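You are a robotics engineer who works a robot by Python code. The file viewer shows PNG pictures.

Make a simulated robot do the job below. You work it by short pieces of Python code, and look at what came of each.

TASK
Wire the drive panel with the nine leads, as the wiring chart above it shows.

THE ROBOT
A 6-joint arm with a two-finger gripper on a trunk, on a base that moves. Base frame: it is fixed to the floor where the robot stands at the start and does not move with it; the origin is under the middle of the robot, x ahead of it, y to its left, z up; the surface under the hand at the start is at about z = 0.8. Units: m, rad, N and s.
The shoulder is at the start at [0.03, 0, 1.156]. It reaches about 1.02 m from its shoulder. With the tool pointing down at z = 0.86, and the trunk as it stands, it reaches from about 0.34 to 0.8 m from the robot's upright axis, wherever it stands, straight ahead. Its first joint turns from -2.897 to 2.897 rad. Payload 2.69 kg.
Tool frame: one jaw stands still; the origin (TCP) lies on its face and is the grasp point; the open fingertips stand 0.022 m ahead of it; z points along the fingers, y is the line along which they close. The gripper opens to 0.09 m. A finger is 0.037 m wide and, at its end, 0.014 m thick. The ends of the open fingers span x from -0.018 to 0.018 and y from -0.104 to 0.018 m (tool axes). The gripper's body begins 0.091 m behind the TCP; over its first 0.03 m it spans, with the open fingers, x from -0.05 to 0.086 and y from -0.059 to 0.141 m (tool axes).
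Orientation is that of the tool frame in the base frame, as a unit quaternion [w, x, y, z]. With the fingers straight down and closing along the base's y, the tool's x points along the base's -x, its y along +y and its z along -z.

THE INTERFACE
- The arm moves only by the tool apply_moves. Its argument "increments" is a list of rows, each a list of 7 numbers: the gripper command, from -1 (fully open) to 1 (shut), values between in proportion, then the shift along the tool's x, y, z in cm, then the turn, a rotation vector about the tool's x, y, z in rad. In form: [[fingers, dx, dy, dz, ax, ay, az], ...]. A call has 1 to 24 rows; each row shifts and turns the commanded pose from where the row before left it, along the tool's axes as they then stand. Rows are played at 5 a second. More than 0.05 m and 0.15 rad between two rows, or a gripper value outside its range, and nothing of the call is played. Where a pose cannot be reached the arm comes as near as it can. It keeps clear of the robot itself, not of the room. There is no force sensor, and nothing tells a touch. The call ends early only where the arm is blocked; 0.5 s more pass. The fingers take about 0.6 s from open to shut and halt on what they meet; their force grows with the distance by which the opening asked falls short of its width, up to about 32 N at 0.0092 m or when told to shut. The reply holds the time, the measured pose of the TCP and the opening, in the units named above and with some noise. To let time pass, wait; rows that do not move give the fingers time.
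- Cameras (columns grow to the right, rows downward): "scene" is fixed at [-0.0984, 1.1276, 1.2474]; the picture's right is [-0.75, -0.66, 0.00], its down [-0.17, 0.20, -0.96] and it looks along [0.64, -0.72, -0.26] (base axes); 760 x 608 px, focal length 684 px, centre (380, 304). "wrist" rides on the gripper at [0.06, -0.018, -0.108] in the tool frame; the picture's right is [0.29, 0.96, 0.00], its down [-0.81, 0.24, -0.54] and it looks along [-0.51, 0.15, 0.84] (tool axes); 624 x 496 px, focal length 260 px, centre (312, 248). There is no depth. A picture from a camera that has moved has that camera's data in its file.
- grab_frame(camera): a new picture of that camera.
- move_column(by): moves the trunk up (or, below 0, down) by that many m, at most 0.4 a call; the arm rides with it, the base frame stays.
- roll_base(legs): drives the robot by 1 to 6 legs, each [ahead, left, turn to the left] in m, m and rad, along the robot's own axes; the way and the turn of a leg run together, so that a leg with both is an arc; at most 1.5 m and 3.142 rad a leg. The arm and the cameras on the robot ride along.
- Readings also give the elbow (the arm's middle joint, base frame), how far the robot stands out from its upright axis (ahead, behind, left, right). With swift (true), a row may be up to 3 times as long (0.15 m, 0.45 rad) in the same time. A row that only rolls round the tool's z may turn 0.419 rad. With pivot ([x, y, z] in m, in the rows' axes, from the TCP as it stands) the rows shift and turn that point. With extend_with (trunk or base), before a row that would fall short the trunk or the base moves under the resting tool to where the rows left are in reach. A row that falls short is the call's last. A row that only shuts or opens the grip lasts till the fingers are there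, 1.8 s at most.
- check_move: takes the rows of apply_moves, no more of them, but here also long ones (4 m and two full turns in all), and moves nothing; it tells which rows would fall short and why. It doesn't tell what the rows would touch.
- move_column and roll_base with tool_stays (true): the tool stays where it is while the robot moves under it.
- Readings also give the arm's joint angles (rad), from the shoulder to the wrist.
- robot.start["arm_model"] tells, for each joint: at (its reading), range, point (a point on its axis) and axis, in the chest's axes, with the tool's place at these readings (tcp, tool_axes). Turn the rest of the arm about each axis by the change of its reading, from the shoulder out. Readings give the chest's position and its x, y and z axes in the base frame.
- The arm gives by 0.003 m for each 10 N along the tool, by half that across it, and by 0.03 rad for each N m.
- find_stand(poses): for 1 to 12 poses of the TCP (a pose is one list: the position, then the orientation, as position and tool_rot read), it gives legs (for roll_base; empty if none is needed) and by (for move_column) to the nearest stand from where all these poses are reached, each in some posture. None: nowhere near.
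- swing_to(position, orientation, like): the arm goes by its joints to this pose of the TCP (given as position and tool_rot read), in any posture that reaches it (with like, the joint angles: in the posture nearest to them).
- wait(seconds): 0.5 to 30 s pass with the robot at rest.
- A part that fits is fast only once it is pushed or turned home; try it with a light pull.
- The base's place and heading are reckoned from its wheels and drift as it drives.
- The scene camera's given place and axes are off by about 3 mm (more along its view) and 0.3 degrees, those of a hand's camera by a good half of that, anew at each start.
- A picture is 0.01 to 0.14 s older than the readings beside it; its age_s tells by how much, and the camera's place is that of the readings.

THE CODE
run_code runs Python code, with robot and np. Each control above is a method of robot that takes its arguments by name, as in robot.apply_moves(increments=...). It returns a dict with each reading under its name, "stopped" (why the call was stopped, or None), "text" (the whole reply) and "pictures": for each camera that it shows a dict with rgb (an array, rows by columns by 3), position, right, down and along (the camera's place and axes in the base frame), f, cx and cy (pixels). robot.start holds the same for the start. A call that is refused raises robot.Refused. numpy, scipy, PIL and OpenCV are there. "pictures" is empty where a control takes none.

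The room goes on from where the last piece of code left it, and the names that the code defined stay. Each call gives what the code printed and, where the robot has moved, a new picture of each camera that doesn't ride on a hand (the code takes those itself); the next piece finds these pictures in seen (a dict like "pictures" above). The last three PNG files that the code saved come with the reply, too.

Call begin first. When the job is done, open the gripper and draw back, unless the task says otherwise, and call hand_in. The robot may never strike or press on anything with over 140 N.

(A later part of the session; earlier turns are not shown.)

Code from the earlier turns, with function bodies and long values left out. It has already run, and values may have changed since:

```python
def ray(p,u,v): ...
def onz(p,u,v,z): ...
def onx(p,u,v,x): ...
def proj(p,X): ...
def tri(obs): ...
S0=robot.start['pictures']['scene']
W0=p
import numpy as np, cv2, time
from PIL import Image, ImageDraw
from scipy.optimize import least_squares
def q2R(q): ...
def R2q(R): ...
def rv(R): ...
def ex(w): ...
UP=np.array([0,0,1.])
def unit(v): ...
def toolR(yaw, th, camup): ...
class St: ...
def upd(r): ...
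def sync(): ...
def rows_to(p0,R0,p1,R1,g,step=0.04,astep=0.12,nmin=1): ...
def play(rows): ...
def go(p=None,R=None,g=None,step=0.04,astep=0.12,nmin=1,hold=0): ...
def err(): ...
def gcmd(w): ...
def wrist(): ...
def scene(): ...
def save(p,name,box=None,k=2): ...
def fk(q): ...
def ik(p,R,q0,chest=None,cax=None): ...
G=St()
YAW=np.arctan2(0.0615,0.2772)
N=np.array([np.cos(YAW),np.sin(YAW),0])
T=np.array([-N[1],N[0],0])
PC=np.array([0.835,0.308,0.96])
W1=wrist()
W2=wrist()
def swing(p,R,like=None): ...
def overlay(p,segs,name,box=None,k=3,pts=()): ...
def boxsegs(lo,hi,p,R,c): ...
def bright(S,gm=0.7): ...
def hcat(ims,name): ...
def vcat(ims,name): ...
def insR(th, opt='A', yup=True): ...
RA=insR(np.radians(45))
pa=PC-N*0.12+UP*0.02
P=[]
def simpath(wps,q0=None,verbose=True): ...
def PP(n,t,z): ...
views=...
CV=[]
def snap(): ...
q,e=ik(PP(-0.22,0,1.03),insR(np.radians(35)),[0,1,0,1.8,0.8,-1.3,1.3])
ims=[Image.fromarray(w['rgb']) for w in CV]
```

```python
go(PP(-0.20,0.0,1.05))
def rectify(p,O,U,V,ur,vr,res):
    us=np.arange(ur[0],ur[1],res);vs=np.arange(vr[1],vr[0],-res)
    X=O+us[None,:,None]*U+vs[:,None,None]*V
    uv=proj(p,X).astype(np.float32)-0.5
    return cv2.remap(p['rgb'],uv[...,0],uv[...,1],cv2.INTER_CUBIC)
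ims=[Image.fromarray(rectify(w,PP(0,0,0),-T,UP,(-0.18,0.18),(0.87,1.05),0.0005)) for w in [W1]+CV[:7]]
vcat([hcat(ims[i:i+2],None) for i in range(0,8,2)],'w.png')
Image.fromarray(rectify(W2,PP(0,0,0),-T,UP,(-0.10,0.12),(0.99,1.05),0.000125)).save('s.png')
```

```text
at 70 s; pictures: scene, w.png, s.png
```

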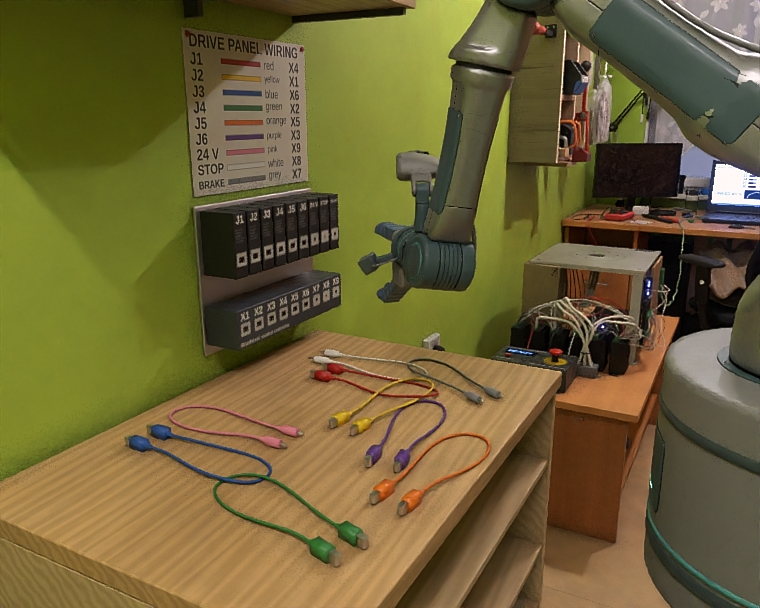

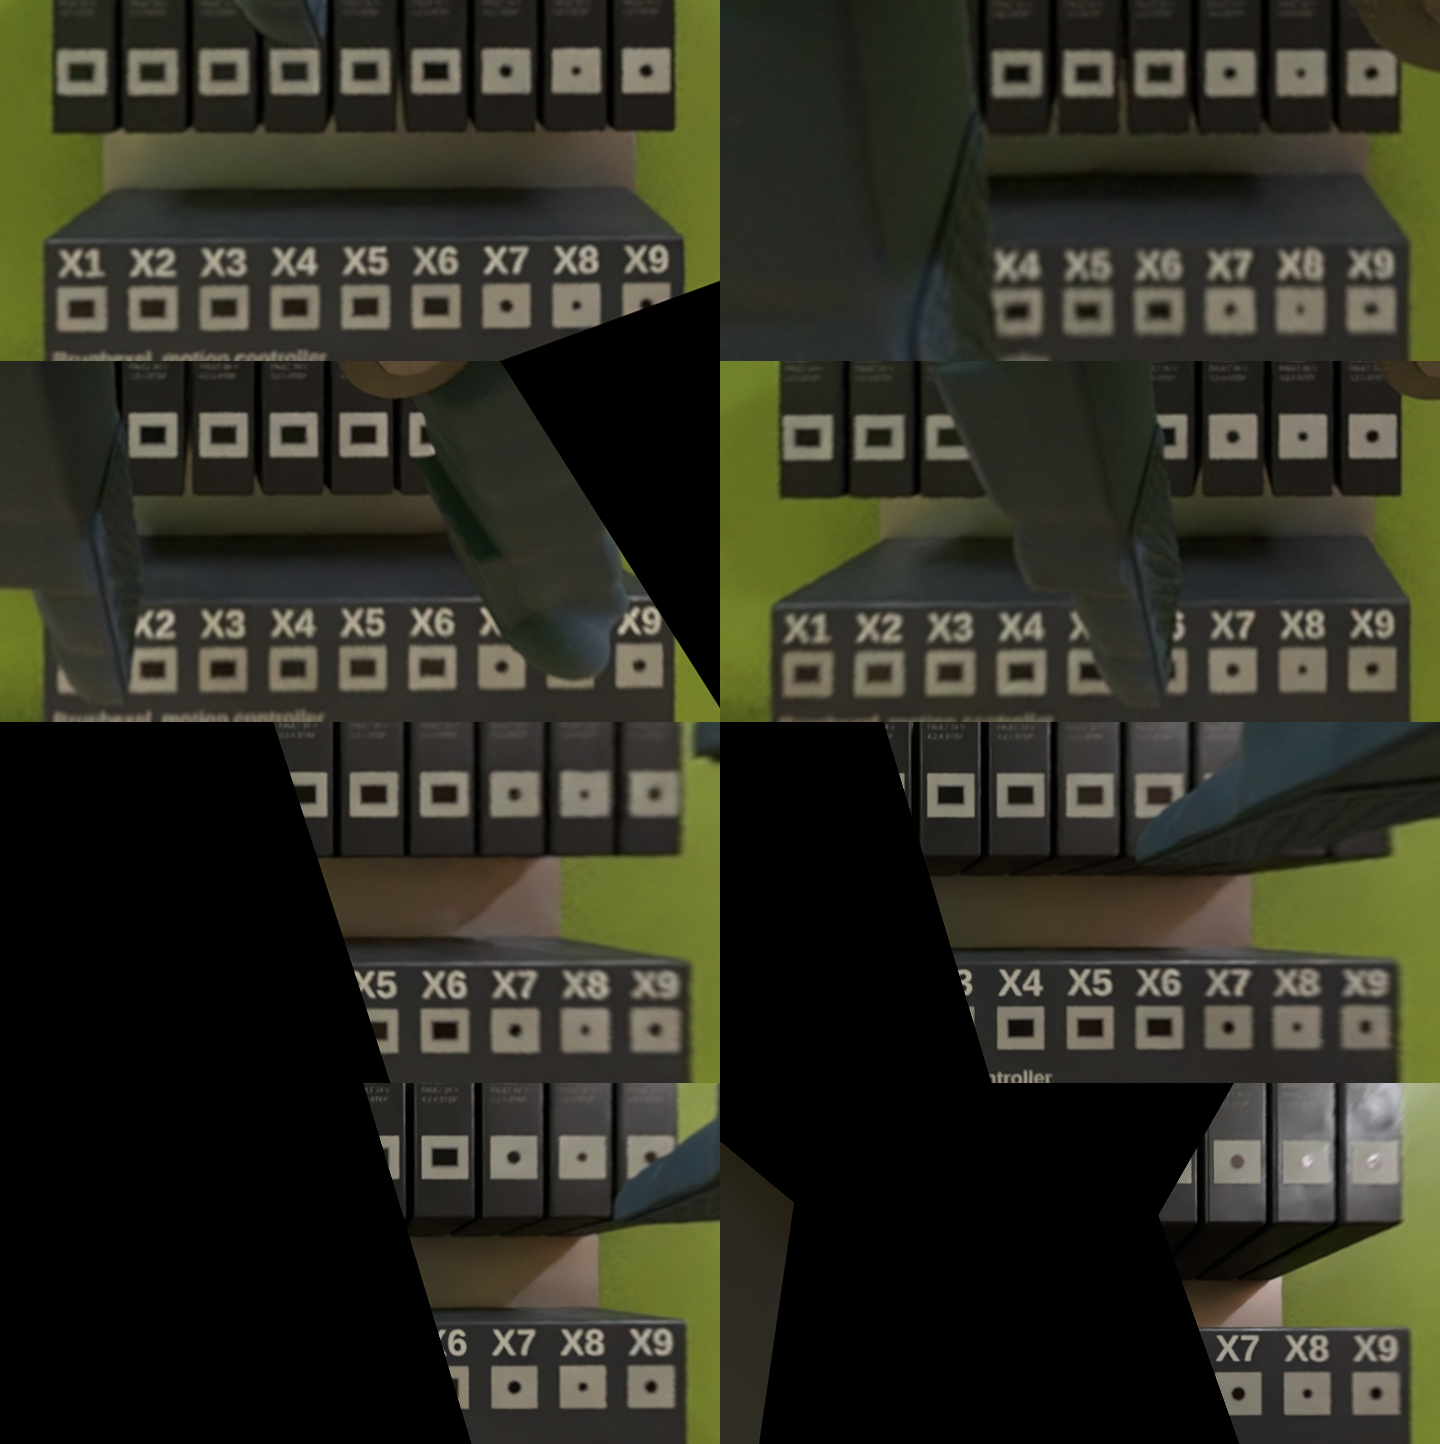

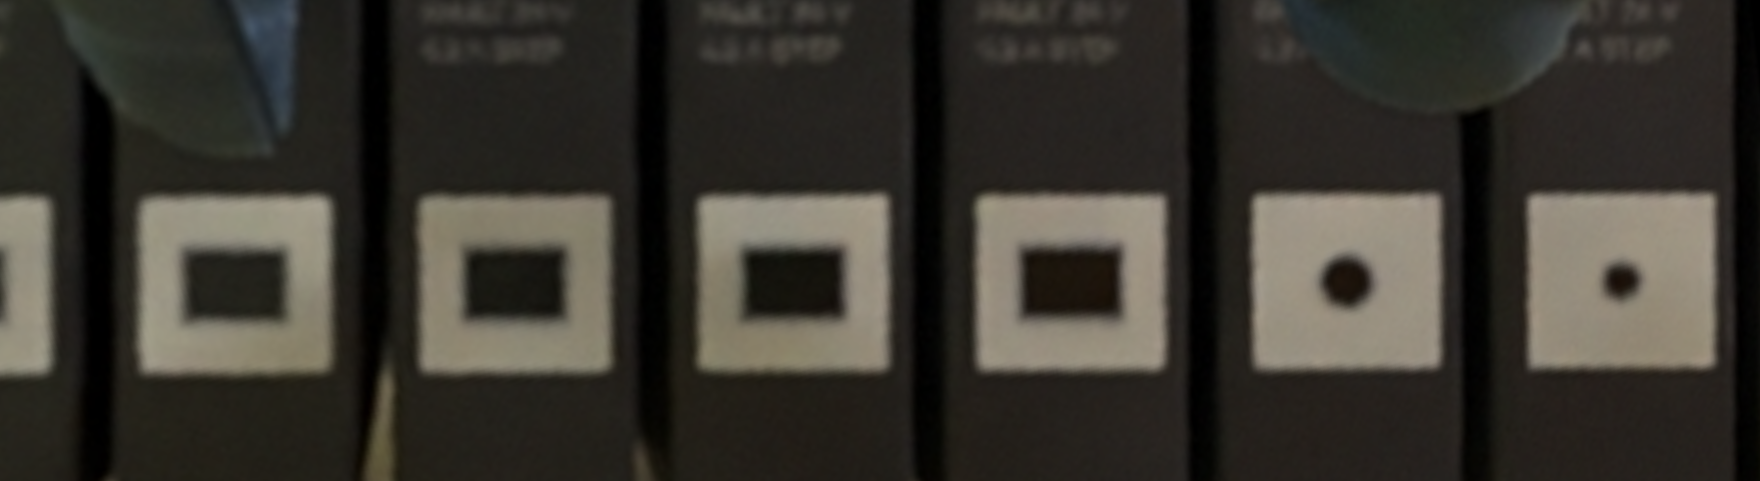

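```python
lib2=r'''
def Rcam(p): return np.stack([p['right'],p['down'],p['along']],1)
def orth(M):
    u,s,vt=np.linalg.svd(M); return u@vt
def mkcam(p,c,R):
    d=dict(p); d['position']=c; d['right']=R[:,0]; d['down']=R[:,1]; d['along']=R[:,2]; return d
def templ(i,res=0.00025):
    n=int(round(0.029/res))|1; a=(np.arange(n*4)+0.5)/4*res-n*res/2
    U,V=np.meshgrid(a,a); im=((abs(U)<0.012)&(abs(V)<0.011)).astype(np.float32)
    if i<6: im[(abs(U)<0.00635)&(abs(V)<0.0046)]=0
    else: im[U**2+V**2<(0.0022 if i==7 else 0.0032)**2]=0
    im=cv2.resize(im,(n,n),interpolation=cv2.INTER_AREA); return cv2.GaussianBlur(im,(0,0),2)
TEM=[templ(i) for i in range(9)]
def findsock(p,X,i,Tv,rng=0.007,res=0.00025):
    h=(TEM[i].shape[0]//2+int(rng/res)); a=np.arange(-h,h+1)*res
    XX=X-a[None,:,None]*Tv-a[:,None,None]*UP
    if ((XX-p['position'])@p['along']).min()<0.02: return None
    uv=proj(p,XX).astype(np.float32)-0.5
    H,Wd=p['rgb'].shape[:2]
    g=cv2.remap(p['rgb'].astype(np.float32).min(2),uv[...,0],uv[...,1],cv2.INTER_CUBIC,borderMode=cv2.BORDER_REPLICATE)
    m=cv2.matchTemplate(g,TEM[i],cv2.TM_CCOEFF_NORMED)
    y,x=np.unravel_index(m.argmax(),m.shape)
    if min(x,y)==0 or max(x,y)==m.shape[0]-1: return None
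    dx=0.5*(m[y,x-1]-m[y,x+1])/(m[y,x-1]-2*m[y,x]+m[y,x+1]); dy=0.5*(m[y-1,x]-m[y+1,x])/(m[y-1,x]-2*m[y,x]+m[y+1,x])
    c=m.shape[0]//2; Xn=X-(x+dx-c)*res*Tv-(y+dy-c)*res*UP
    cs=proj(p,np.array([Xn+sa*0.013*Tv+sb*0.012*UP for sa in(-1,1) for sb in(-1,1)]))
    if cs.min()<1 or cs[:,0].max()>Wd-1 or cs[:,1].max()>H-1: return None
    return proj(p,Xn),float(m.max()),Xn
def sockpos(pan,row,i):
    x,y,z,yaw,pitch,dz,dn=pan
    n=np.array([np.cos(yaw),np.sin(yaw),0]);t=np.array([-n[1],n[0],0])
    return np.array([x,y,z])+t*(4-i)*pitch+(UP*dz+n*dn)*(row=='J')
'''
open('lib2.py','w').write(lib2); exec(lib2)
# nominal camera mount from the start readings
Rct=np.mean([w['cR'].T@Rcam(w) for w in CV],0); 
Rct0=orth(np.array([[0.29,0.96,0],[-0.81,0.24,-0.54],[-0.51,0.15,0.84]]).T)
R00=q2R(robot.start['tool_rot']); Rct=orth(R00.T@Rcam(W0)); print(Rct.T, R00.T@(W0['position']-np.array(robot.start['position'])))
pan=np.array([PC[0],PC[1],0.897,YAW,0.035,0.118,0]); pan[:3]+=-T*0.003
def detect(cams,pan,thr=0.88,rng=0.007):
    obs=[]
    Tv=np.array([-np.sin(pan[3]),np.cos(pan[3]),0])
    for k,w in enumerate(cams):
        for row in 'XJ':
            for i in range(9):
                f=findsock(w,sockpos(pan,row,i),i,Tv,rng)
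                if f and f[1]>thr: obs.append((k,row,i,f[0],f[1]))
    return obs
obs=detect(CV,pan); print(len(obs),np.bincount([o[0] for o in obs]))
def corr(w,ce,vp=np.zeros(6)):
    R=Rcam(w); c=w['position']+R@ce[:3]+vp[:3]; d=mkcam(w,c,ex(vp[3:])@orth(R)@ex(ce[3:6])); d['f']=w['f']*(1+ce[6]); return d
def BA(cams,obs,pan,ce,sp=0.0006,sr=0.002,spx=0.2):
    K=len(cams)
    def f(x):
        cs=[corr(w,x[7:14],x[14+6*k:20+6*k]) for k,w in enumerate(cams)]
        r=[(proj(cs[k],sockpos(x[:7],row,i))-uv)/spx for k,row,i,uv,s in obs]
        return np.r_[np.ravel(r),(x[14:].reshape(K,6)/np.array([sp]*3+[sr]*3)).ravel(),x[7:10]/0.003,x[10:13]/0.005,x[13]/0.005]
    s=least_squares(f,np.r_[pan,ce,np.zeros(6*K)],loss='soft_l1',x_scale=0.001)
    cov=np.linalg.inv(s.jac.T@s.jac)
    return s.x[:7],s.x[7:14],s.x[14:].reshape(K,6),np.sqrt(np.mean(s.fun[:2*len(obs)]**2))*spx,np.sqrt(np.diag(cov))[:14]
pan,ce,vp,rms,sd=BA(CV,obs,pan,np.zeros(7))
obs=detect([corr(w,ce,v) for w,v in zip(CV,vp)],pan,0.9,0.003); print(len(obs),np.bincount([o[0] for o in obs]))
pan,ce,vp,rms,sd=BA(CV,obs,pan,ce)
print(pan,ce*1000,rms,sd*1000); print((vp*1000).round(2))
print(np.array([np.r_[w['tp']-w['cp'],rv(Rcam(w)@Rct.T@w['cR'].T)]*1000 for w in CV]).round(1))
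```

```text
[[ 0.2867  0.958   0.001 ]
 [-0.8076  0.2423 -0.5377]
 [-0.5154  0.1534  0.8431]] [ 0.0582 -0.0171 -0.1075]
81 [12 11 12  9  9  6  3  8 11]
79 [11 11 12  9  9  6  3  7 11]
[0.8374 0.304  0.8942 0.2275 0.0361 0.1206 0.0001] [ 0.5811  1.3914 -5.2738  3.0508 -1.8713  0.5253  0.8514] 0.08009604307130126 [1.3607 0.9658 1.2317 1.6149 0.1028 0.3606 0.2042 1.255  0.8631 1.3391 1.6419 1.1598 1.1304 1.7371]
[[ 0.12  0.11 -0.23 -0.01 -0.16  0.07]
 [-0.26  0.06  0.03 -0.14  1.29 -0.22]
 [-0.03  0.03  0.52  0.74 -1.07  0.  ]
 [ 0.6  -0.06  0.22 -0.14 -0.84 -0.04]
 [-0.11  0.18 -0.64 -0.5   0.83  0.23]
 [-0.82 -0.33 -0.68  1.21  1.4  -0.5 ]
 [ 0.45  0.32  0.04 -0.22  0.02  0.96]
 [ 0.82 -1.13 -0.04 -0.09  0.52 -0.1 ]
 [-1.1   0.26  0.81 -0.51 -0.67  0.02]]
[[ 0.2 -2.1  0.5  2.2  7.8  6.9]
 [-0.  -2.  -1.1 -6.6  2.3  0.3]
 [ 1.6 -0.2 -2.5 -5.3  5.1  1. ]
 [-1.4 -0.2  0.  -4.1  1.6 -0.5]
 [ 0.7 -1.7 -1.4 -2.4 -0.2 -3.8]
 [ 0.6 -1.5 -0.1 -3.7  1.3  0.9]
 [-0.5 -0.9 -0.6 -1.8  7.   5.6]
 [-0.2 -0.9  0.9 -2.6  4.5  6. ]
 [ 0.6  1.  -1.1 -0.2  9.4  6.5]]
at 70 s; pictures: none, as the robot has not moved
```

```python
YAW=pan[3]; N=np.array([np.cos(YAW),np.sin(YAW),0]);T=np.array([-N[1],N[0],0]); PC=pan[:3].copy()
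def toP(X): X=np.asarray(X); d=X-[PC[0],PC[1],0]; return np.stack([d@N,d@T,d[...,2]],-1)
Rd=toolR(YAW,np.pi/2,False)
q,e=ik(PP(-0.25,0.05,1.08),Rd,[0,0.6,0,1.6,0,1.0,0]); swing(PP(-0.25,0.05,1.08),Rd,q)
TV=[snap()]
for p_,R_ in [(PP(-0.24,0.22,0.90),toolR(YAW,np.pi/2,False)),
              (PP(-0.30,0.20,0.87),toolR(YAW,np.radians(75),False)),
              (PP(-0.36,0.25,0.865),toolR(YAW+0.9,np.radians(85),False)),
              (PP(-0.36,0.15,0.865),toolR(YAW-1.2,np.radians(85),False)),
              (PP(-0.17,0.17,0.865),toolR(YAW,np.radians(85),False))]:
    go(p_,R_); TV.append(snap())
ims=[Image.fromarray(w['rgb']) for w in TV]
vcat([hcat(ims[0:3],None),hcat(ims[3:6],None)],'w.png')
```

```text
at 86 s; pictures: scene, w.png
```

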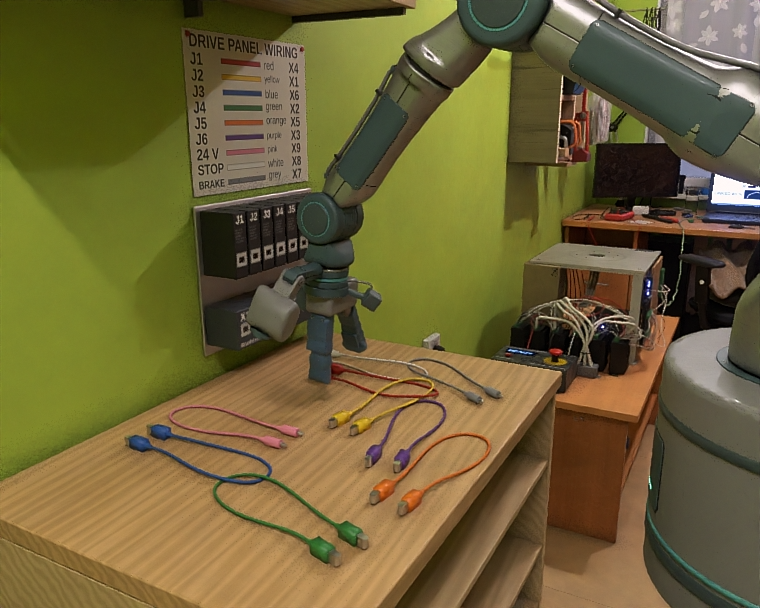

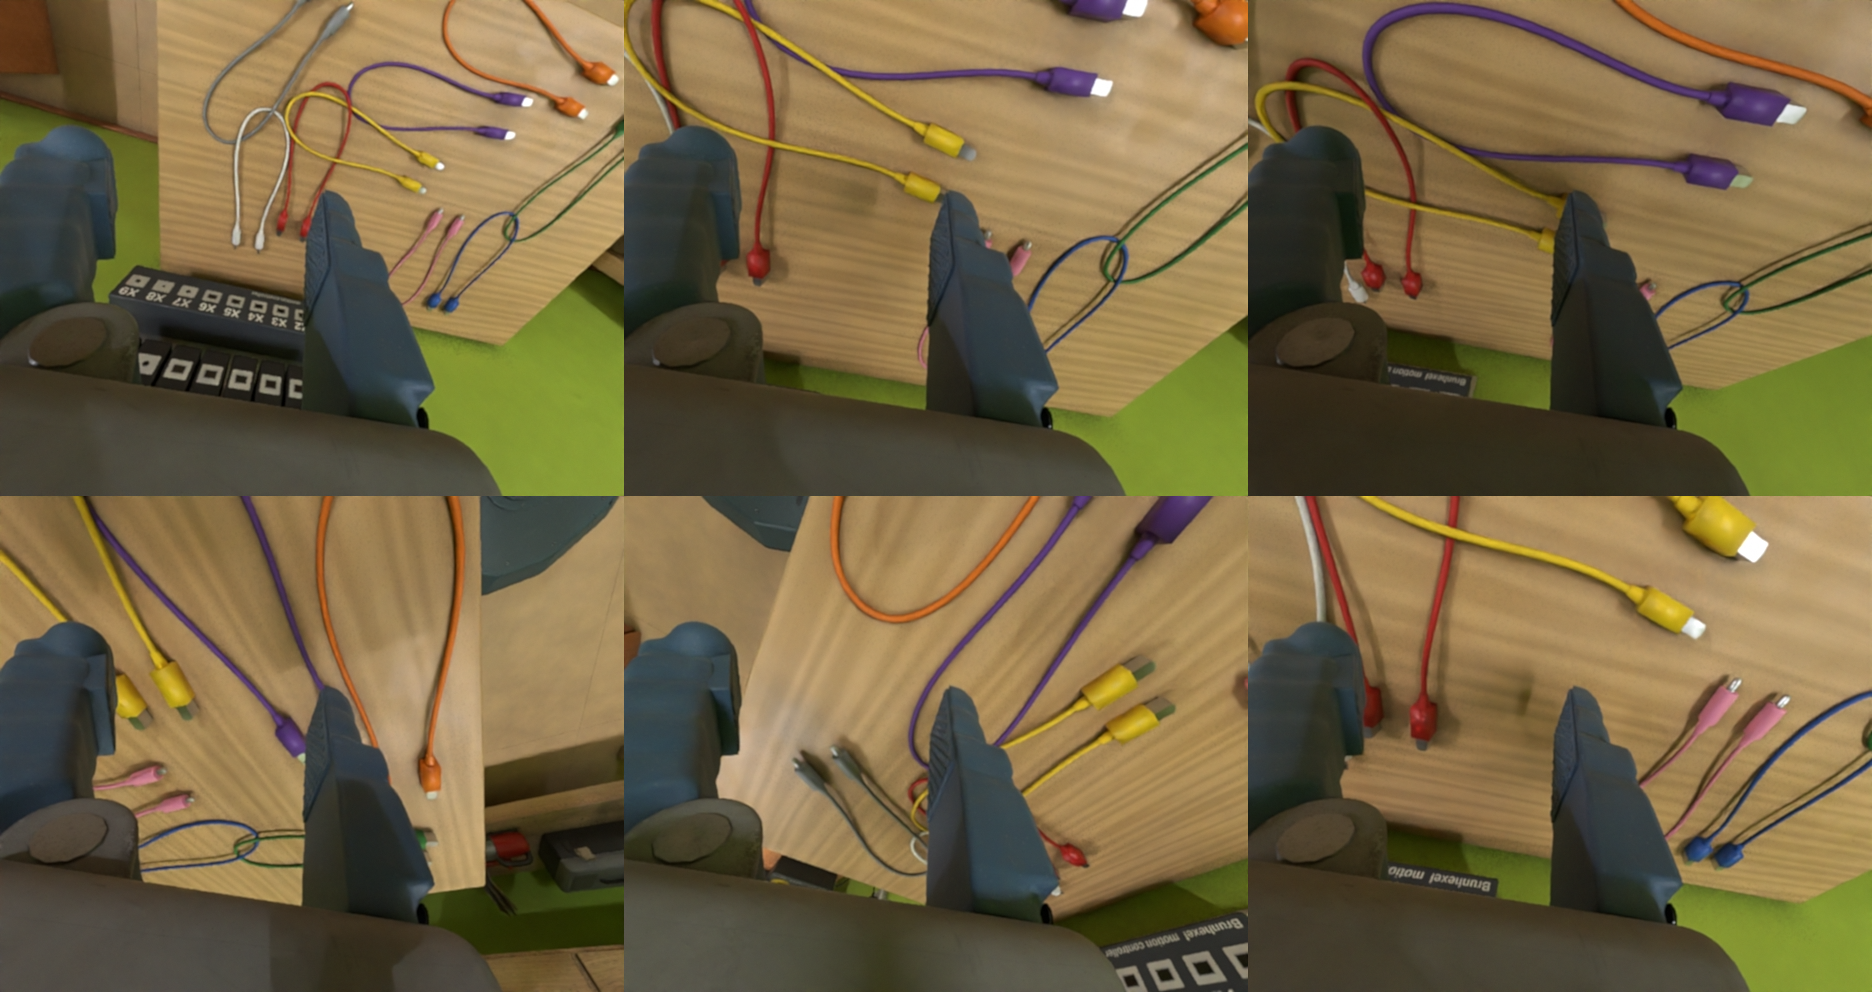

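```python
def C(w): return corr(w,ce)
def look(p,X,a,half=(0.035,0.02),res=0.000125):
    # virtual view centred on X, axis a to the right
    d=unit(X-p['position']); U=unit(a-d*(a@d)); V=np.cross(U,d)
    return rectify(p,X,U,V,(-half[0],half[0]),(-half[1],half[1]),res),U,V
X,res_=tri([(C(TV[1]),921,186+0) if False else (C(TV[1]),921-624,186),(C(TV[4]),1133-624,723-496),(C(TV[5]),1664-1248,611-496)]); print(toP(X),res_)
Xb,res_=tri([(C(TV[1]),943-624,140),(C(TV[3]),173,684-496),(C(TV[4]),1110-624,686-496),(C(TV[5]),1720-1248,528-496)]); print(toP(Xb),res_)
Xt,res_=tri([(C(TV[1]),974-624,154),(C(TV[3]),189,718-496),(C(TV[4]),1153-624,664-496),(C(TV[5]),1763-1248,552-496)]); print(toP(Xt),res_)
a=unit((Xt-Xb)*[1,1,0])
ims=[]
for w in (TV[1],TV[3],TV[4],TV[5],TV[0]):
    im,U,V=look(C(w),Xb,a); ims.append(Image.fromarray(im)); d=unit(Xb-w['position']); print(d@a,d@np.cross(UP,a),d[2],np.linalg.norm(Xb-w['position']))
ims.append(Image.fromarray(look(S0,tri([(S0,340,418),(W0,450,163.5)])[0],a)[0]))
vcat([hcat(ims[0:3],None),hcat(ims[3:6],None)],'w.png')
```

```text
[-0.2308  0.2111  0.8096] [[2.1, 2.4], [-2.4, 1.1], [-0.1, -2.5]]
[-0.2697  0.2171  0.8089] [[1.9, 1.1], [-0.1, 2.5], [-2.4, 0.8], [-2.6, -2.8]]
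[-0.2673  0.2408  0.8144] [[1.0, 1.7], [-0.2, 1.3], [-2.3, 0.3], [-0.7, -2.8]]
0.09344127712553477 -0.14610031119651826 -0.9848469052585936 0.20049854863808164
0.21431316147329219 -0.5774378116038961 -0.7878041904873482 0.20126876329125187
0.11125892539399078 -0.6276035950228678 -0.7705421331987931 0.20642657718759444
0.3598949390530404 0.2146081846360883 -0.9079751978612693 0.1736395173639352
0.44527229237935567 -0.04867084666597145 -0.8940714369243943 0.4238591677178258
at 86 s; pictures: w.png
```

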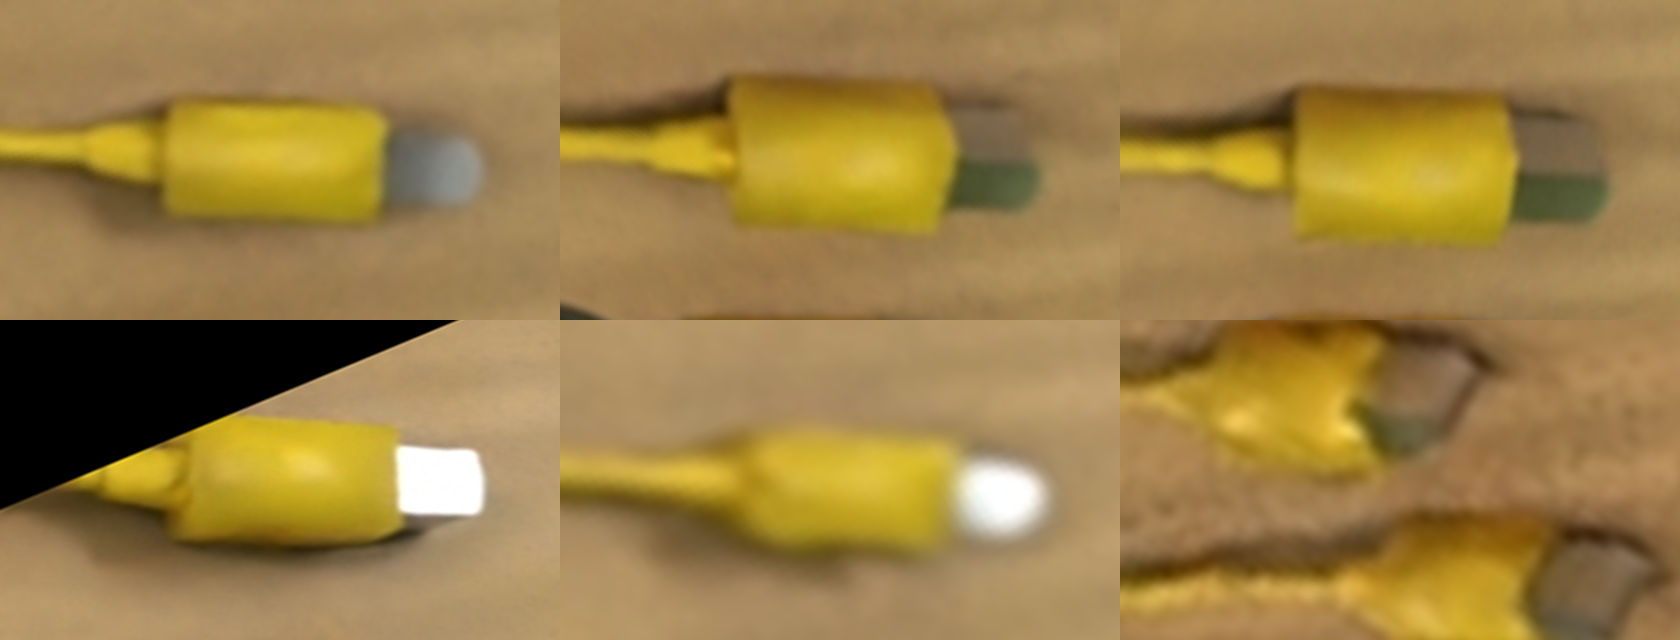

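```python
ct=np.array([0.06,-0.018,-0.108])
def camview(cpos,target,roll):
    # tool pose that puts the camera at cpos with target in the free upper part of the picture
    d=unit(target-cpos); dt=unit(np.array([-0.15,0.0,1.0]))  # direction in tool axes
    x=unit(np.cross(np.cross(d,-UP),d)); x=ex(d*roll)@x
    xt=unit(np.cross(np.cross(dt,[1,0,0]),dt))
    R=np.stack([x,np.cross(d,x),d],1)@np.stack([xt,np.cross(dt,xt),dt],1).T
    return cpos-R@ct,R
HP=np.array([[x,y,z] for x in(-.05,.086) for y in(-.059,.141) for z in(-.091,-.14)]+[[x,y,.022] for x in(-.02,.02) for y in(-.04,.018)]+[[x,y,-.238] for x in(-.06,.06) for y in(-.07,.07)])
def clear(p,R):
    Q=toP(p+HP@R.T); return -Q[:,0].max(),Q[:,2].min()-0.801
V2=[]
for cp_,tg,roll in [((-0.24,0.0,1.02),(0,0,0.95),-1.5),((-0.20,0.14,1.0),(0,0,0.95),-1.5),((-0.19,-0.16,1.0),(0,0,0.95),-1.5),((-0.16,-0.22,0.98),(0,-0.05,0.95),-1.5),
                    ((-0.20,-0.10,1.04),(0,0,0.97),-2.6),((-0.21,0.10,1.06),(0,0.05,0.97),-2.6),((-0.20,0.0,1.14),(0,0,0.97),-2.8),((-0.19,0.18,1.08),(0,0.05,0.97),-2.0)]:
    p_,R_=camview(PP(*cp_),PP(*tg),roll); V2.append((p_,R_)); print(toP(p_),clear(p_,R_),R_[:,1])
q,e=ik(*V2[0],[0,1,0,1.8,0,-1.3,1.3]); print(q,e); simpath(V2,q)
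```

```text
[-0.1331  0.0445  0.9733] (np.float64(0.09785859650102717), np.float64(0.0611976312934297)) [-0.2881  0.0059 -0.9576]
[-0.0841  0.1131  0.9622] (np.float64(0.04966053287180458), np.float64(0.0390676230201118)) [-0.1592  0.1404 -0.9772]
[-0.1341 -0.0548  0.9626] (np.float64(0.09764061849182135), np.float64(0.039002589716478964)) [-0.1747 -0.115  -0.9779]
[-0.115  -0.1073  0.9505] (np.float64(0.080123896595669), np.float64(0.01805971481714963)) [-0.1251 -0.0742 -0.9894]
[-0.1167 -0.0506  0.9612] (np.float64(0.08567662217294314), np.float64(0.06398542654218276)) [ 0.4275 -0.7584 -0.492 ]
[-0.1219  0.0861  0.9727] (np.float64(0.08470787327072968), np.float64(0.08655598861693936)) [-0.2037 -0.8556 -0.4758]
[-0.1422 -0.0024  1.0294] (np.float64(0.10512099715074628), np.float64(0.19590934616100242)) [ 0.0011 -0.9669 -0.2552]
[-0.0981  0.1557  0.9991] (np.float64(0.05127741120066894), np.float64(0.09436557558562164)) [-0.5166 -0.2449 -0.8205]
[ 0.2335  0.8455  0.      2.0537 -0.0937 -1.0394 -1.5212] 8.145057081732125e-11
[ 0.23  0.85  0.    2.05 -0.09 -1.04 -1.52] err 0.0000 dq 0.00
[-0.16  1.02  0.    1.7   1.04 -1.12 -1.91] err 0.0000 dq 0.30
[ 0.65  1.07  0.    1.55 -1.36 -1.21 -1.01] err 0.0000 dq 0.31
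[ 0.71  1.26  0.    1.19 -1.52 -1.35 -0.82] err 0.0000 dq 0.37
[ 0.6   1.05  0.    1.63 -1.11 -1.17 -2.21] err 0.0000 dq 0.37
[ 0.06  0.87  0.    2.03  0.27 -1.07 -2.69] err 0.0000 dq 0.37
[ 0.36  0.63  0.    1.98 -0.54 -0.52 -2.52] err 0.0000 dq 0.37
[-0.22  0.86  0.    1.76  1.22 -0.94 -2.59] err 0.0000 dq 0.37
at 86 s; pictures: none, as the robot has not moved
```

```python
go(PP(-0.25,0.1,1.08),Rd,g=gcmd(0.014))
V2=[(p_+UP*0.04,R_) for p_,R_ in V2]
p0=V2[0][0]-N*0.10+UP*0.05
q,e=ik(p0,V2[0][1],[0,1,0,1.8,0,-1.3,-1.5]); swing(p0,V2[0][1],q); print(G.q)
for p_,R_ in V2:
    go(p_,R_); CV.append(snap()); print(G.q,err())
go(PP(-0.25,0.1,1.08))
obs=detect([C(w) for w in CV],pan,0.88,0.006); print(len(obs),np.bincount([o[0] for o in obs]))
pan,ce,vp,rms,sd=BA(CV,obs,pan,ce)
obs=detect([corr(w,ce,v) for w,v in zip(CV,vp)],pan,0.9,0.003); print(len(obs),np.bincount([o[0] for o in obs]))
pan,ce,vp,rms,sd=BA(CV,obs,pan,ce)
print(pan,ce*1000,rms,sd*1000); print((vp*1000).round(2))
```

```text
[ 0.3    0.518  0.     2.391 -0.164 -1.049 -1.504]
[ 0.234  0.742  0.     2.087 -0.096 -0.97  -1.513] meas-cmd mm [-0.4 -0.3  0.5] mrad [ 1.6  5.5 -1.9]
[-0.159  0.925  0.     1.735  1.063 -1.093 -1.957] meas-cmd mm [ 0.6  1.5 -0.7] mrad [-0.9  2.5 -0.2]
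[ 0.653  0.977  0.     1.597 -1.374 -1.201 -0.963] meas-cmd mm [-1.  -1.3  1.4] mrad [-0.9  2.7  1.3]
[ 0.714  1.164  0.     1.248 -1.524 -1.349 -0.787] meas-cmd mm [-0.6  0.2  0.9] mrad [ 0.1 -1.4  3.5]
[ 0.602  0.963  0.     1.679 -1.126 -1.148 -2.164] meas-cmd mm [0.2 0.2 0.4] mrad [ 2.3  0.  -2.5]
[ 0.061  0.763  0.     2.063  0.284 -0.998 -2.714] meas-cmd mm [ 1.2 -0.1  1.8] mrad [ 2.8  2.7 -1.2]
[ 0.365  0.548  0.     1.981 -0.637 -0.452 -2.421] meas-cmd mm [ 0.7 -0.3 -1.4] mrad [0.3 2.1 1.3]
[-0.218  0.773  0.     1.777  1.267 -0.927 -2.663] meas-cmd mm [-0.3 -0.6  0.9] mrad [-1.4 -2.2 -5.5]
174 [12 11 12  9  9  6  3  8 11  7 14 10 10 13 14 13 12]
169 [11 11 12  9  9  6  3  7 11  7 12 10 10 12 14 13 12]
[0.8379 0.3035 0.894  0.2265 0.0361 0.1206 0.    ] [ 0.2764  1.2622 -4.6268  2.0363 -2.5946  0.4526  0.3801] 0.06343479777671124 [0.4051 0.213  0.3107 0.7194 0.079  0.2786 0.1006 0.2255 0.3131 0.5135 0.7265 0.6744 0.6465 1.055 ]
[[-0.01  0.01 -0.29  0.04  0.41 -0.34]
 [-0.39 -0.14  0.01 -0.11  1.78 -0.76]
 [-0.29 -0.2   0.5   0.76 -0.56 -0.45]
 [ 0.72  0.06  0.24 -0.36 -1.27  0.15]
 [-0.12  0.16 -0.6  -0.74  0.38  0.47]
 [-0.93 -0.33 -0.61  1.08  1.07 -0.47]
 [ 0.53  0.44  0.13 -0.31 -0.19  1.21]
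 [ 1.03 -0.99 -0.01 -0.37  0.04  0.07]
 [-0.92  0.38  0.8  -0.83 -1.32  0.15]
 [ 0.06  0.3   0.3   0.26 -0.52 -0.03]
 [-0.45  0.27 -0.31 -0.94  1.49  0.66]
 [-0.41 -0.3   1.4   0.17 -0.66  0.27]
 [-0.19  0.11 -0.03  0.29 -0.72 -0.31]
 [ 0.03  0.53 -0.52  0.76  0.79  1.32]
 [ 0.5  -0.29 -0.24  0.05  0.62  0.05]
 [ 0.31 -0.55  0.72  0.01 -0.3  -0.79]
 [ 0.79  0.13 -0.75  0.08 -0.2   1.76]]
at 110 s; pictures: scene
```

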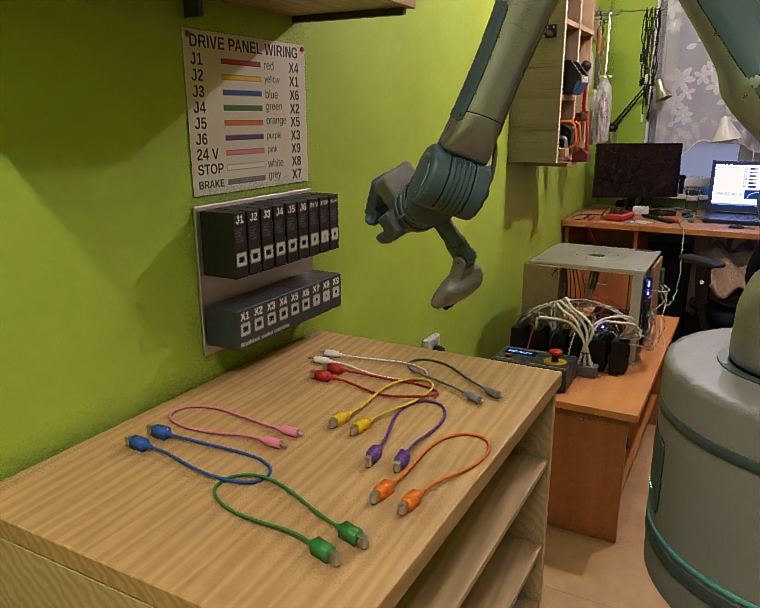

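```python
YAW=pan[3]; N=np.array([np.cos(YAW),np.sin(YAW),0]);T=np.array([-N[1],N[0],0]); PC=pan[:3].copy()
lib3=r'''
def boxpts(x,wy,wz): return [[x,sy*wy/2,sz*wz/2] for sy in(-1,1) for sz in(-1,1)]
ANG=np.arange(20)*2*np.pi/20
def ring(x,d): return [[x,d/2*np.cos(a),d/2*np.sin(a)] for a in ANG]
def parts(kind,D):
    # plug frame: origin at the shoulder, x toward the tip, y wide, z thin; sizes in mm
    if kind=='rect':
        Lb,Wb,Tb,Ln=D[:4]
        body=boxpts(0,Wb,Tb)+boxpts(-Lb,Wb,Tb)
        nose=boxpts(0,11.7,8.0)+boxpts(Ln-2,11.7,8.0)+boxpts(Ln,9.3,5.6)
    else:
        Lb,Wb,dn,Ln=D[:4]
        body=ring(0,Wb)+ring(-Lb,Wb)
        nose=ring(0,dn)+ring(Ln-1.2,dn)+ring(Ln,dn*0.5)
    rel=ring(-Lb,7.5)+ring(-Lb-9,6)
    return [np.array(v)/1000 for v in (body,nose,rel)]
def hull2(uv):
    idx=cv2.convexHull(uv.astype(np.float32),returnPoints=False).ravel(); return uv[idx]
def sdist(uv,P):
    h=hull2(uv); e=np.roll(h,-1,0)-h; l=np.linalg.norm(e,axis=1); k=l>1e-6; h=h[k]; e=e[k]/l[k,None]
    n=np.stack([e[:,1],-e[:,0]],1)
    if (n[0]@(h.mean(0)-h[0]))>0: n=-n
    return (P@n.T-(n*h).sum(1)).max(1)
def chroma(rgb):
    x=rgb.astype(float)+6; s=x.sum(-1,keepdims=True); return x/s
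def prep(cam,X,R,kind,D,pad=4,occ=None):
    ps=parts(kind,D); uv=[proj(cam,X+p@R.T) for p in ps]; al=np.vstack(uv[:2])
    H,Wd=cam['rgb'].shape[:2]
    x0,y0=np.maximum(np.floor(al.min(0)-pad-1),0).astype(int); x1,y1=np.minimum(np.ceil(al.max(0)+pad+1),[Wd,H]).astype(int)
    yy,xx=np.mgrid[y0:y1,x0:x1]; P=np.stack([xx.ravel()+.5,yy.ravel()+.5],1)
    k=np.minimum(sdist(uv[0],P),sdist(uv[1],P))<pad
    if occ is not None: k&=~occ[yy.ravel(),xx.ravel()]
    return P[k],cam['rgb'][yy.ravel()[k],xx.ravel()[k]].astype(float)
def masks(cam,X,R,kind,D,P,sg):
    ps=parts(kind,D); m=[0.5-0.5*np.tanh(sdist(proj(cam,X+p@R.T),P)/sg) for p in ps]
    b=np.maximum(m[0],m[2])
    front=(cam['position']-X)@R[:,0]>0
    if front: n=m[1]; b=b*(1-n)
    else: n=m[1]*(1-b)
    return np.stack([b,n,1-b-n],1)
def resid(cam,X,R,kind,D,P,I,sg):
    M=masks(cam,X,R,kind,D,P,sg); c=(I+6)/(I+6).sum(1,keepdims=True); wgt=np.minimum((I.sum(1,keepdims=True)+18)/300,1)
    co=np.linalg.lstsq(M*wgt,c*wgt,rcond=None)[0]
    return ((M@co-c)*wgt).ravel()/0.015
def plugR(yaw,roll,pitch=0): return ex([0,0,yaw])@ex([0,-pitch,0])@ex([roll,0,0])
def drawplug(cam,X,R,kind,D,size=420,half=0.03):
    c=X-R[:,0]*0.007; d=unit(c-cam['position']); U=unit(R[:,0]-d*(R[:,0]@d)); V=np.cross(U,d); res=2*half/size
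    im=Image.fromarray(rectify(cam,c,U,V,(-half,half),(-half*0.6,half*0.6),res)); dr=ImageDraw.Draw(im)
    for p,col in zip(parts(kind,D)[:2],('cyan','red')):
        Q=X+p@R.T-cam['position']; Q=cam['position']+Q*(((c-cam['position'])@d)/(Q@d))[:,None]-c
        h=hull2(np.stack([(Q@U+half)/res,(half*0.6-Q@V)/res],1)); dr.line([tuple(v) for v in np.vstack([h,h[:1]])],fill=col)
    return im
def fitplug(cams,x0,build,kind,prior=None,occs=None,sgs=((2.0,7),(1.2,4),(1.0,3.5)),vshift=0.0):
    # build(x)-> X,R,D ; x in mm and 0.01 rad ; vshift: allowed image shift of each view (px)
    x=np.r_[np.array(x0,float),np.zeros(2*len(cams) if vshift else 0)]; n0=len(x0)
    def cs(x):
        if not vshift: return cams
        out=[]
        for k,c in enumerate(cams):
            d=dict(c); d['cx']=c['cx']+x[n0+2*k]; d['cy']=c['cy']+x[n0+2*k+1]; out.append(d)
        return out
    for sg,pad in sgs:
        X,R,D=build(x[:n0]); dat=[prep(c,X,R,kind,D,pad,None if occs is None else occs[k]) for k,c in enumerate(cs(x))]
        def f(x):
            X,R,D=build(x[:n0]); r=[resid(c,X,R,kind,D,P,I,sg)*0.3 for c,(P,I) in zip(cs(x),dat)]
            if vshift: r.append(x[n0:]/vshift)
            if prior is not None: r.append(prior(x[:n0]))
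            return np.concatenate(r)
        def jac(x):
            f0=f(x); return np.stack([(f(x+0.03*e)-f0)/0.03 for e in np.eye(len(x))],1)
        s=least_squares(f,x,jac=jac,loss='soft_l1',max_nfev=25); x=s.x
    return x[:n0],cs(x),np.sqrt(np.mean(s.fun**2)),x[n0:]
'''
open('lib3.py','w').write(lib3); exec(lib3)
t0=time.time()
cams=[C(w) for w in (TV[1],TV[3],TV[4],TV[5])]
Xs=Xb+a*0.012; yaw0=np.arctan2(a[1],a[0])
bld=lambda x:(x[:3]/1000,plugR(x[3]/100,np.pi/2),x[4:8])
x,cs,rms,sh=fitplug(cams,np.r_[Xs*1000,yaw0*100,26,15.7,12.4,12],bld,'rect',vshift=1.0)
print(x,rms,sh,time.time()-t0)
X,R,D=bld(x); hcat([drawplug(c,X,R,'rect',D) for c in cs],'w.png')
```

```text
[524.5409 467.1871 810.5741 165.9762  25.8468  13.7698  12.8994  13.5571] 0.30917024189146886 [-1.7207 -0.4404  1.5431 -1.2443 -1.0122 -0.1675 -5.1828  3.0567] 8.739837646484375
at 110 s; pictures: w.png
```

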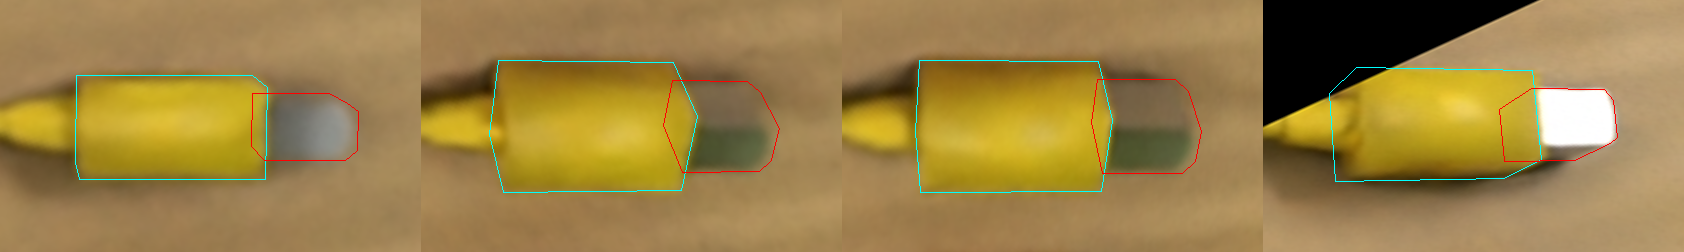

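```python
q,e=ik(PP(-0.25,0.05,1.08),Rd,[0,0.6,0,1.6,0,1.0,0]); swing(PP(-0.25,0.05,1.08),Rd,q)
go(g=-1)
T2=[]
Dr=np.array([26,14.5,12.7,12.0])
for p_,R_ in [(PP(-0.36,0.15,0.865),toolR(YAW-1.2,np.radians(85),False)),(PP(-0.19,0.20,0.865),toolR(YAW,np.radians(85),False)),(PP(-0.26,0.29,0.865),toolR(YAW+1.5,np.radians(85),False))]:
    go(p_,R_); w1=snap(); upd(robot.wait(seconds=1.0)); w2=snap(); T2+=[w1,w2]
    print((w2['position']-w1['position'])*1000, w1['age_s'])
for w in [TV[1],TV[3],TV[4],TV[5]]+T2:
    c=C(w); Xg=onz(c,*proj(c,X),X[2])
    xx,cs,rms,_=fitplug([c],np.r_[X[:2]*1000,x[3]],lambda v:(np.r_[v[:2]/1000,0.809],plugR(v[2]/100,np.pi/2),Dr),'rect',sgs=((3,10),(2,6),(1.0,3.5)))
    print(xx.round(2),round(rms,3),unit(X-c['position']).round(2),proj(c,X).round())
```

```text
[ 0.1 -0.4  0.5] 0.041
[-0.5  0.4  0.4] 0.024
[1.  0.2 0.1] 0.041
[525.19 466.39 164.86] 0.261 [ 0.13  0.17 -0.98] [337. 149.]
[524.3  467.18 164.28] 0.302 [ 0.53  0.35 -0.78] [182. 207.]
[525.33 467.26 164.88] 0.303 [ 0.59  0.24 -0.77] [506. 179.]
[525.9  466.75 166.06] 0.378 [-0.25  0.39 -0.89] [493.  42.]
[524.63 468.63 164.88] 0.296 [ 0.6   0.24 -0.77] [504. 181.]
[524.4  468.57 164.84] 0.297 [ 0.6   0.24 -0.77] [504. 181.]
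[524.88 467.69 166.11] 0.352 [-0.1   0.27 -0.96] [415.  68.]
[524.83 467.86 165.81] 0.351 [-0.1   0.27 -0.96] [414.  68.]
[526.09 467.67 166.21] 0.321 [-0.14  0.04 -0.99] [354.  89.]
[525.85 468.15 166.82] 0.335 [-0.14  0.04 -0.99] [355.  89.]
at 127 s; pictures: scene
```

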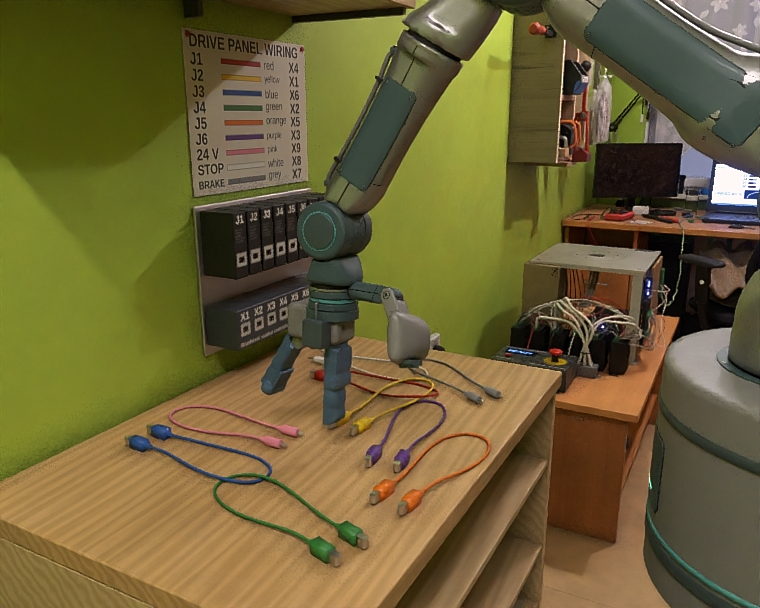

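```python
# mask of the hand in the wrist picture (jaws fully open)
HM=np.zeros((496,624),np.uint8)
for poly in ([(0,160),(30,128),(70,120),(105,135),(120,190),(120,262),(100,265),(100,298),(142,320),(145,380),(298,403),(300,240),(318,186),(345,190),(365,240),(388,250),(400,290),(438,385),(432,425),(480,445),(510,496),(0,496)],):
    cv2.fillPoly(HM,[np.array(poly)],1)
def tmap(ws,name='m.png',res=0.0006,z=0.804,nr=(-0.50,0.10),tr=(-0.22,0.66),grid=True):
    us=np.arange(-tr[1],-tr[0],res);vs=np.arange(nr[1],nr[0],-res)
    X=PP(0,0,z)+us[None,:,None]*(-T)+vs[:,None,None]*N
    out=np.zeros(X.shape,np.uint8);best=np.full(X.shape[:2],1e9)
    for w in ws:
        c=C(w); uv=proj(c,X).astype(np.float32)-0.5; dep=(X-c['position'])@c['along']; dd=X-c['position']; dist=np.linalg.norm(dd,axis=2)
        im=cv2.remap(c['rgb'],uv[...,0],uv[...,1],cv2.INTER_CUBIC); m=cv2.remap(1-HM,uv[...,0],uv[...,1],cv2.INTER_NEAREST)
        sc=np.where((m>0)&(dep>0.02),dist**2/np.abs(dd[...,2]),1e10); k=sc<best; out[k]=im[k]; best[k]=sc[k]
    I=Image.fromarray(out); d=ImageDraw.Draw(I)
    if grid:
        for t in np.arange(np.ceil(tr[0]*10)/10,tr[1],0.1):
            for n in np.arange(np.ceil(nr[0]*10)/10,nr[1],0.1):
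                u=(tr[1]-t)/res;v=(nr[1]-n)/res; d.line([u-4,v,u+4,v],fill='black'); d.line([u,v-4,u,v+4],fill='black'); d.text((u+3,v+3),'%.1f,%.1f'%(n,t),fill='black')
    I.save(name); return I
def survey(pts=((-0.16,0.42,1.05),(-0.16,0.18,1.05),(-0.16,-0.04,1.05),(-0.32,0.0,1.03),(-0.32,0.2,1.03),(-0.32,0.42,1.03))):
    ws=[]
    for p_ in pts:
        go(PP(*p_),toolR(YAW,np.radians(80),False),g=-1); ws.append(snap())
    return ws
go(G.cp+UP*0.1)
SV=survey(); tmap(SV);
```

```text
at 141 s; pictures: scene, m.png
```

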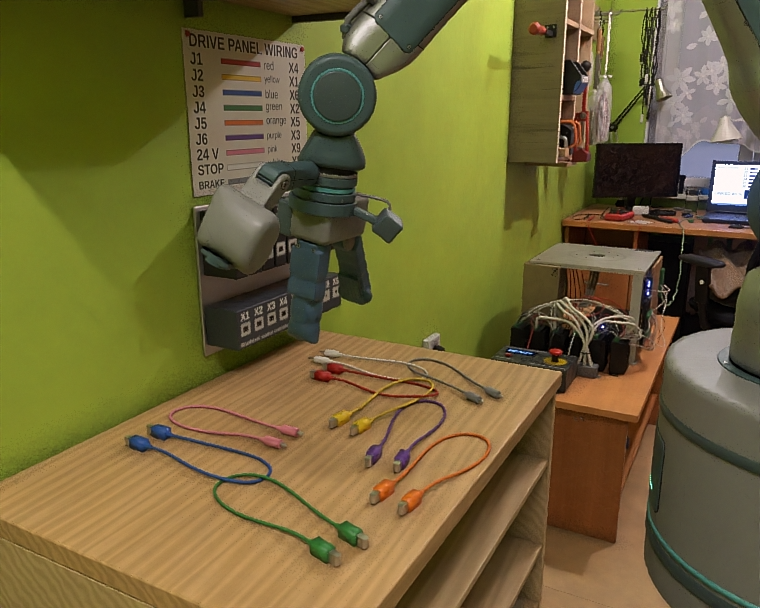

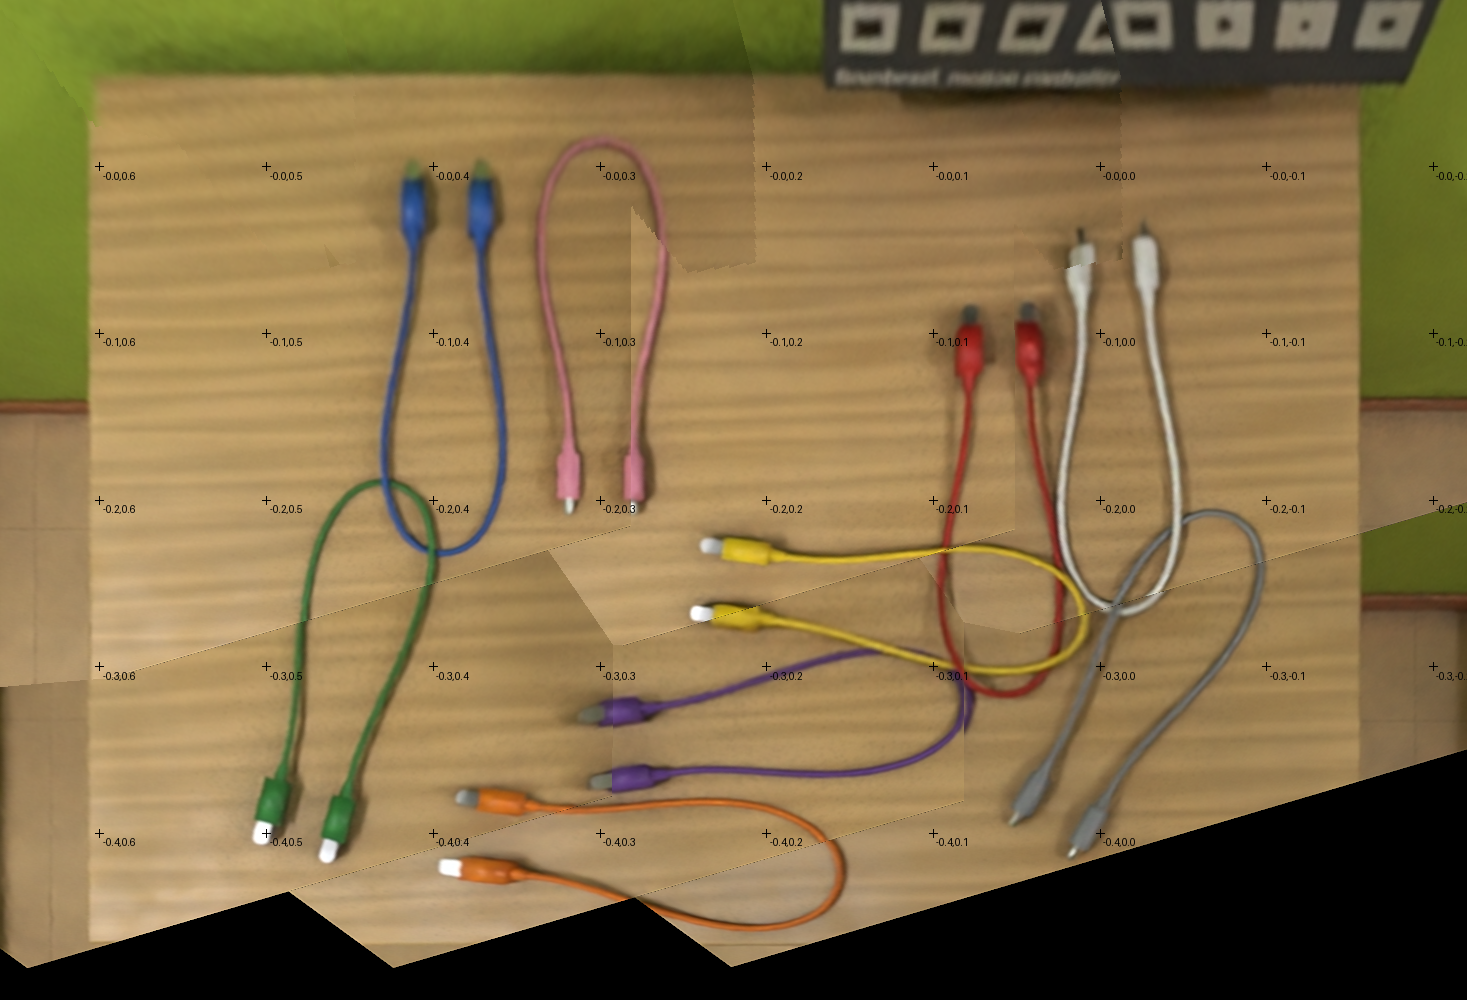

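```python
Rd=toolR(YAW,np.pi/2,False)
go(PP(-0.27,0.335,0.86),Rd,g=gcmd(0.015))
go(PP(-0.27,0.335,0.830),step=0.01)
for z in np.arange(0.828,0.8185,-0.001):
    go(PP(-0.27,0.335,z)); print(round(z,4),G.p[2],err())
    if G.p[2]-z>0.0025: break
go(PP(-0.27,0.335,0.88))
```

```text
0.828 0.8277 meas-cmd mm [ 0.4  0.9 -0.3] mrad [-2.2  1.8  2.1]
0.827 0.8253 meas-cmd mm [ 0.4  1.1 -1.7] mrad [-2.2  1.8  2.1]
0.826 0.826 meas-cmd mm [-0.2  0.1  0. ] mrad [-2.2  1.8  2.1]
0.825 0.8237 meas-cmd mm [-0.3  0.4 -1.3] mrad [-2.2  1.8  2.1]
0.824 0.8238 meas-cmd mm [-0.3  0.5 -0.2] mrad [-2.2  1.8  2.1]
0.823 0.8233 meas-cmd mm [-0.4  0.7  0.3] mrad [-2.2  1.8  2.1]
0.822 0.823 meas-cmd mm [1. 1. 1.] mrad [-2.2  1.8  2.1]
0.821 0.823 meas-cmd mm [1. 1. 2.] mrad [-2.2  1.8  2.1]
0.82 0.823 meas-cmd mm [1. 1. 3.] mrad [-0.2  2.   4.1]
at 148 s; pictures: scene
```

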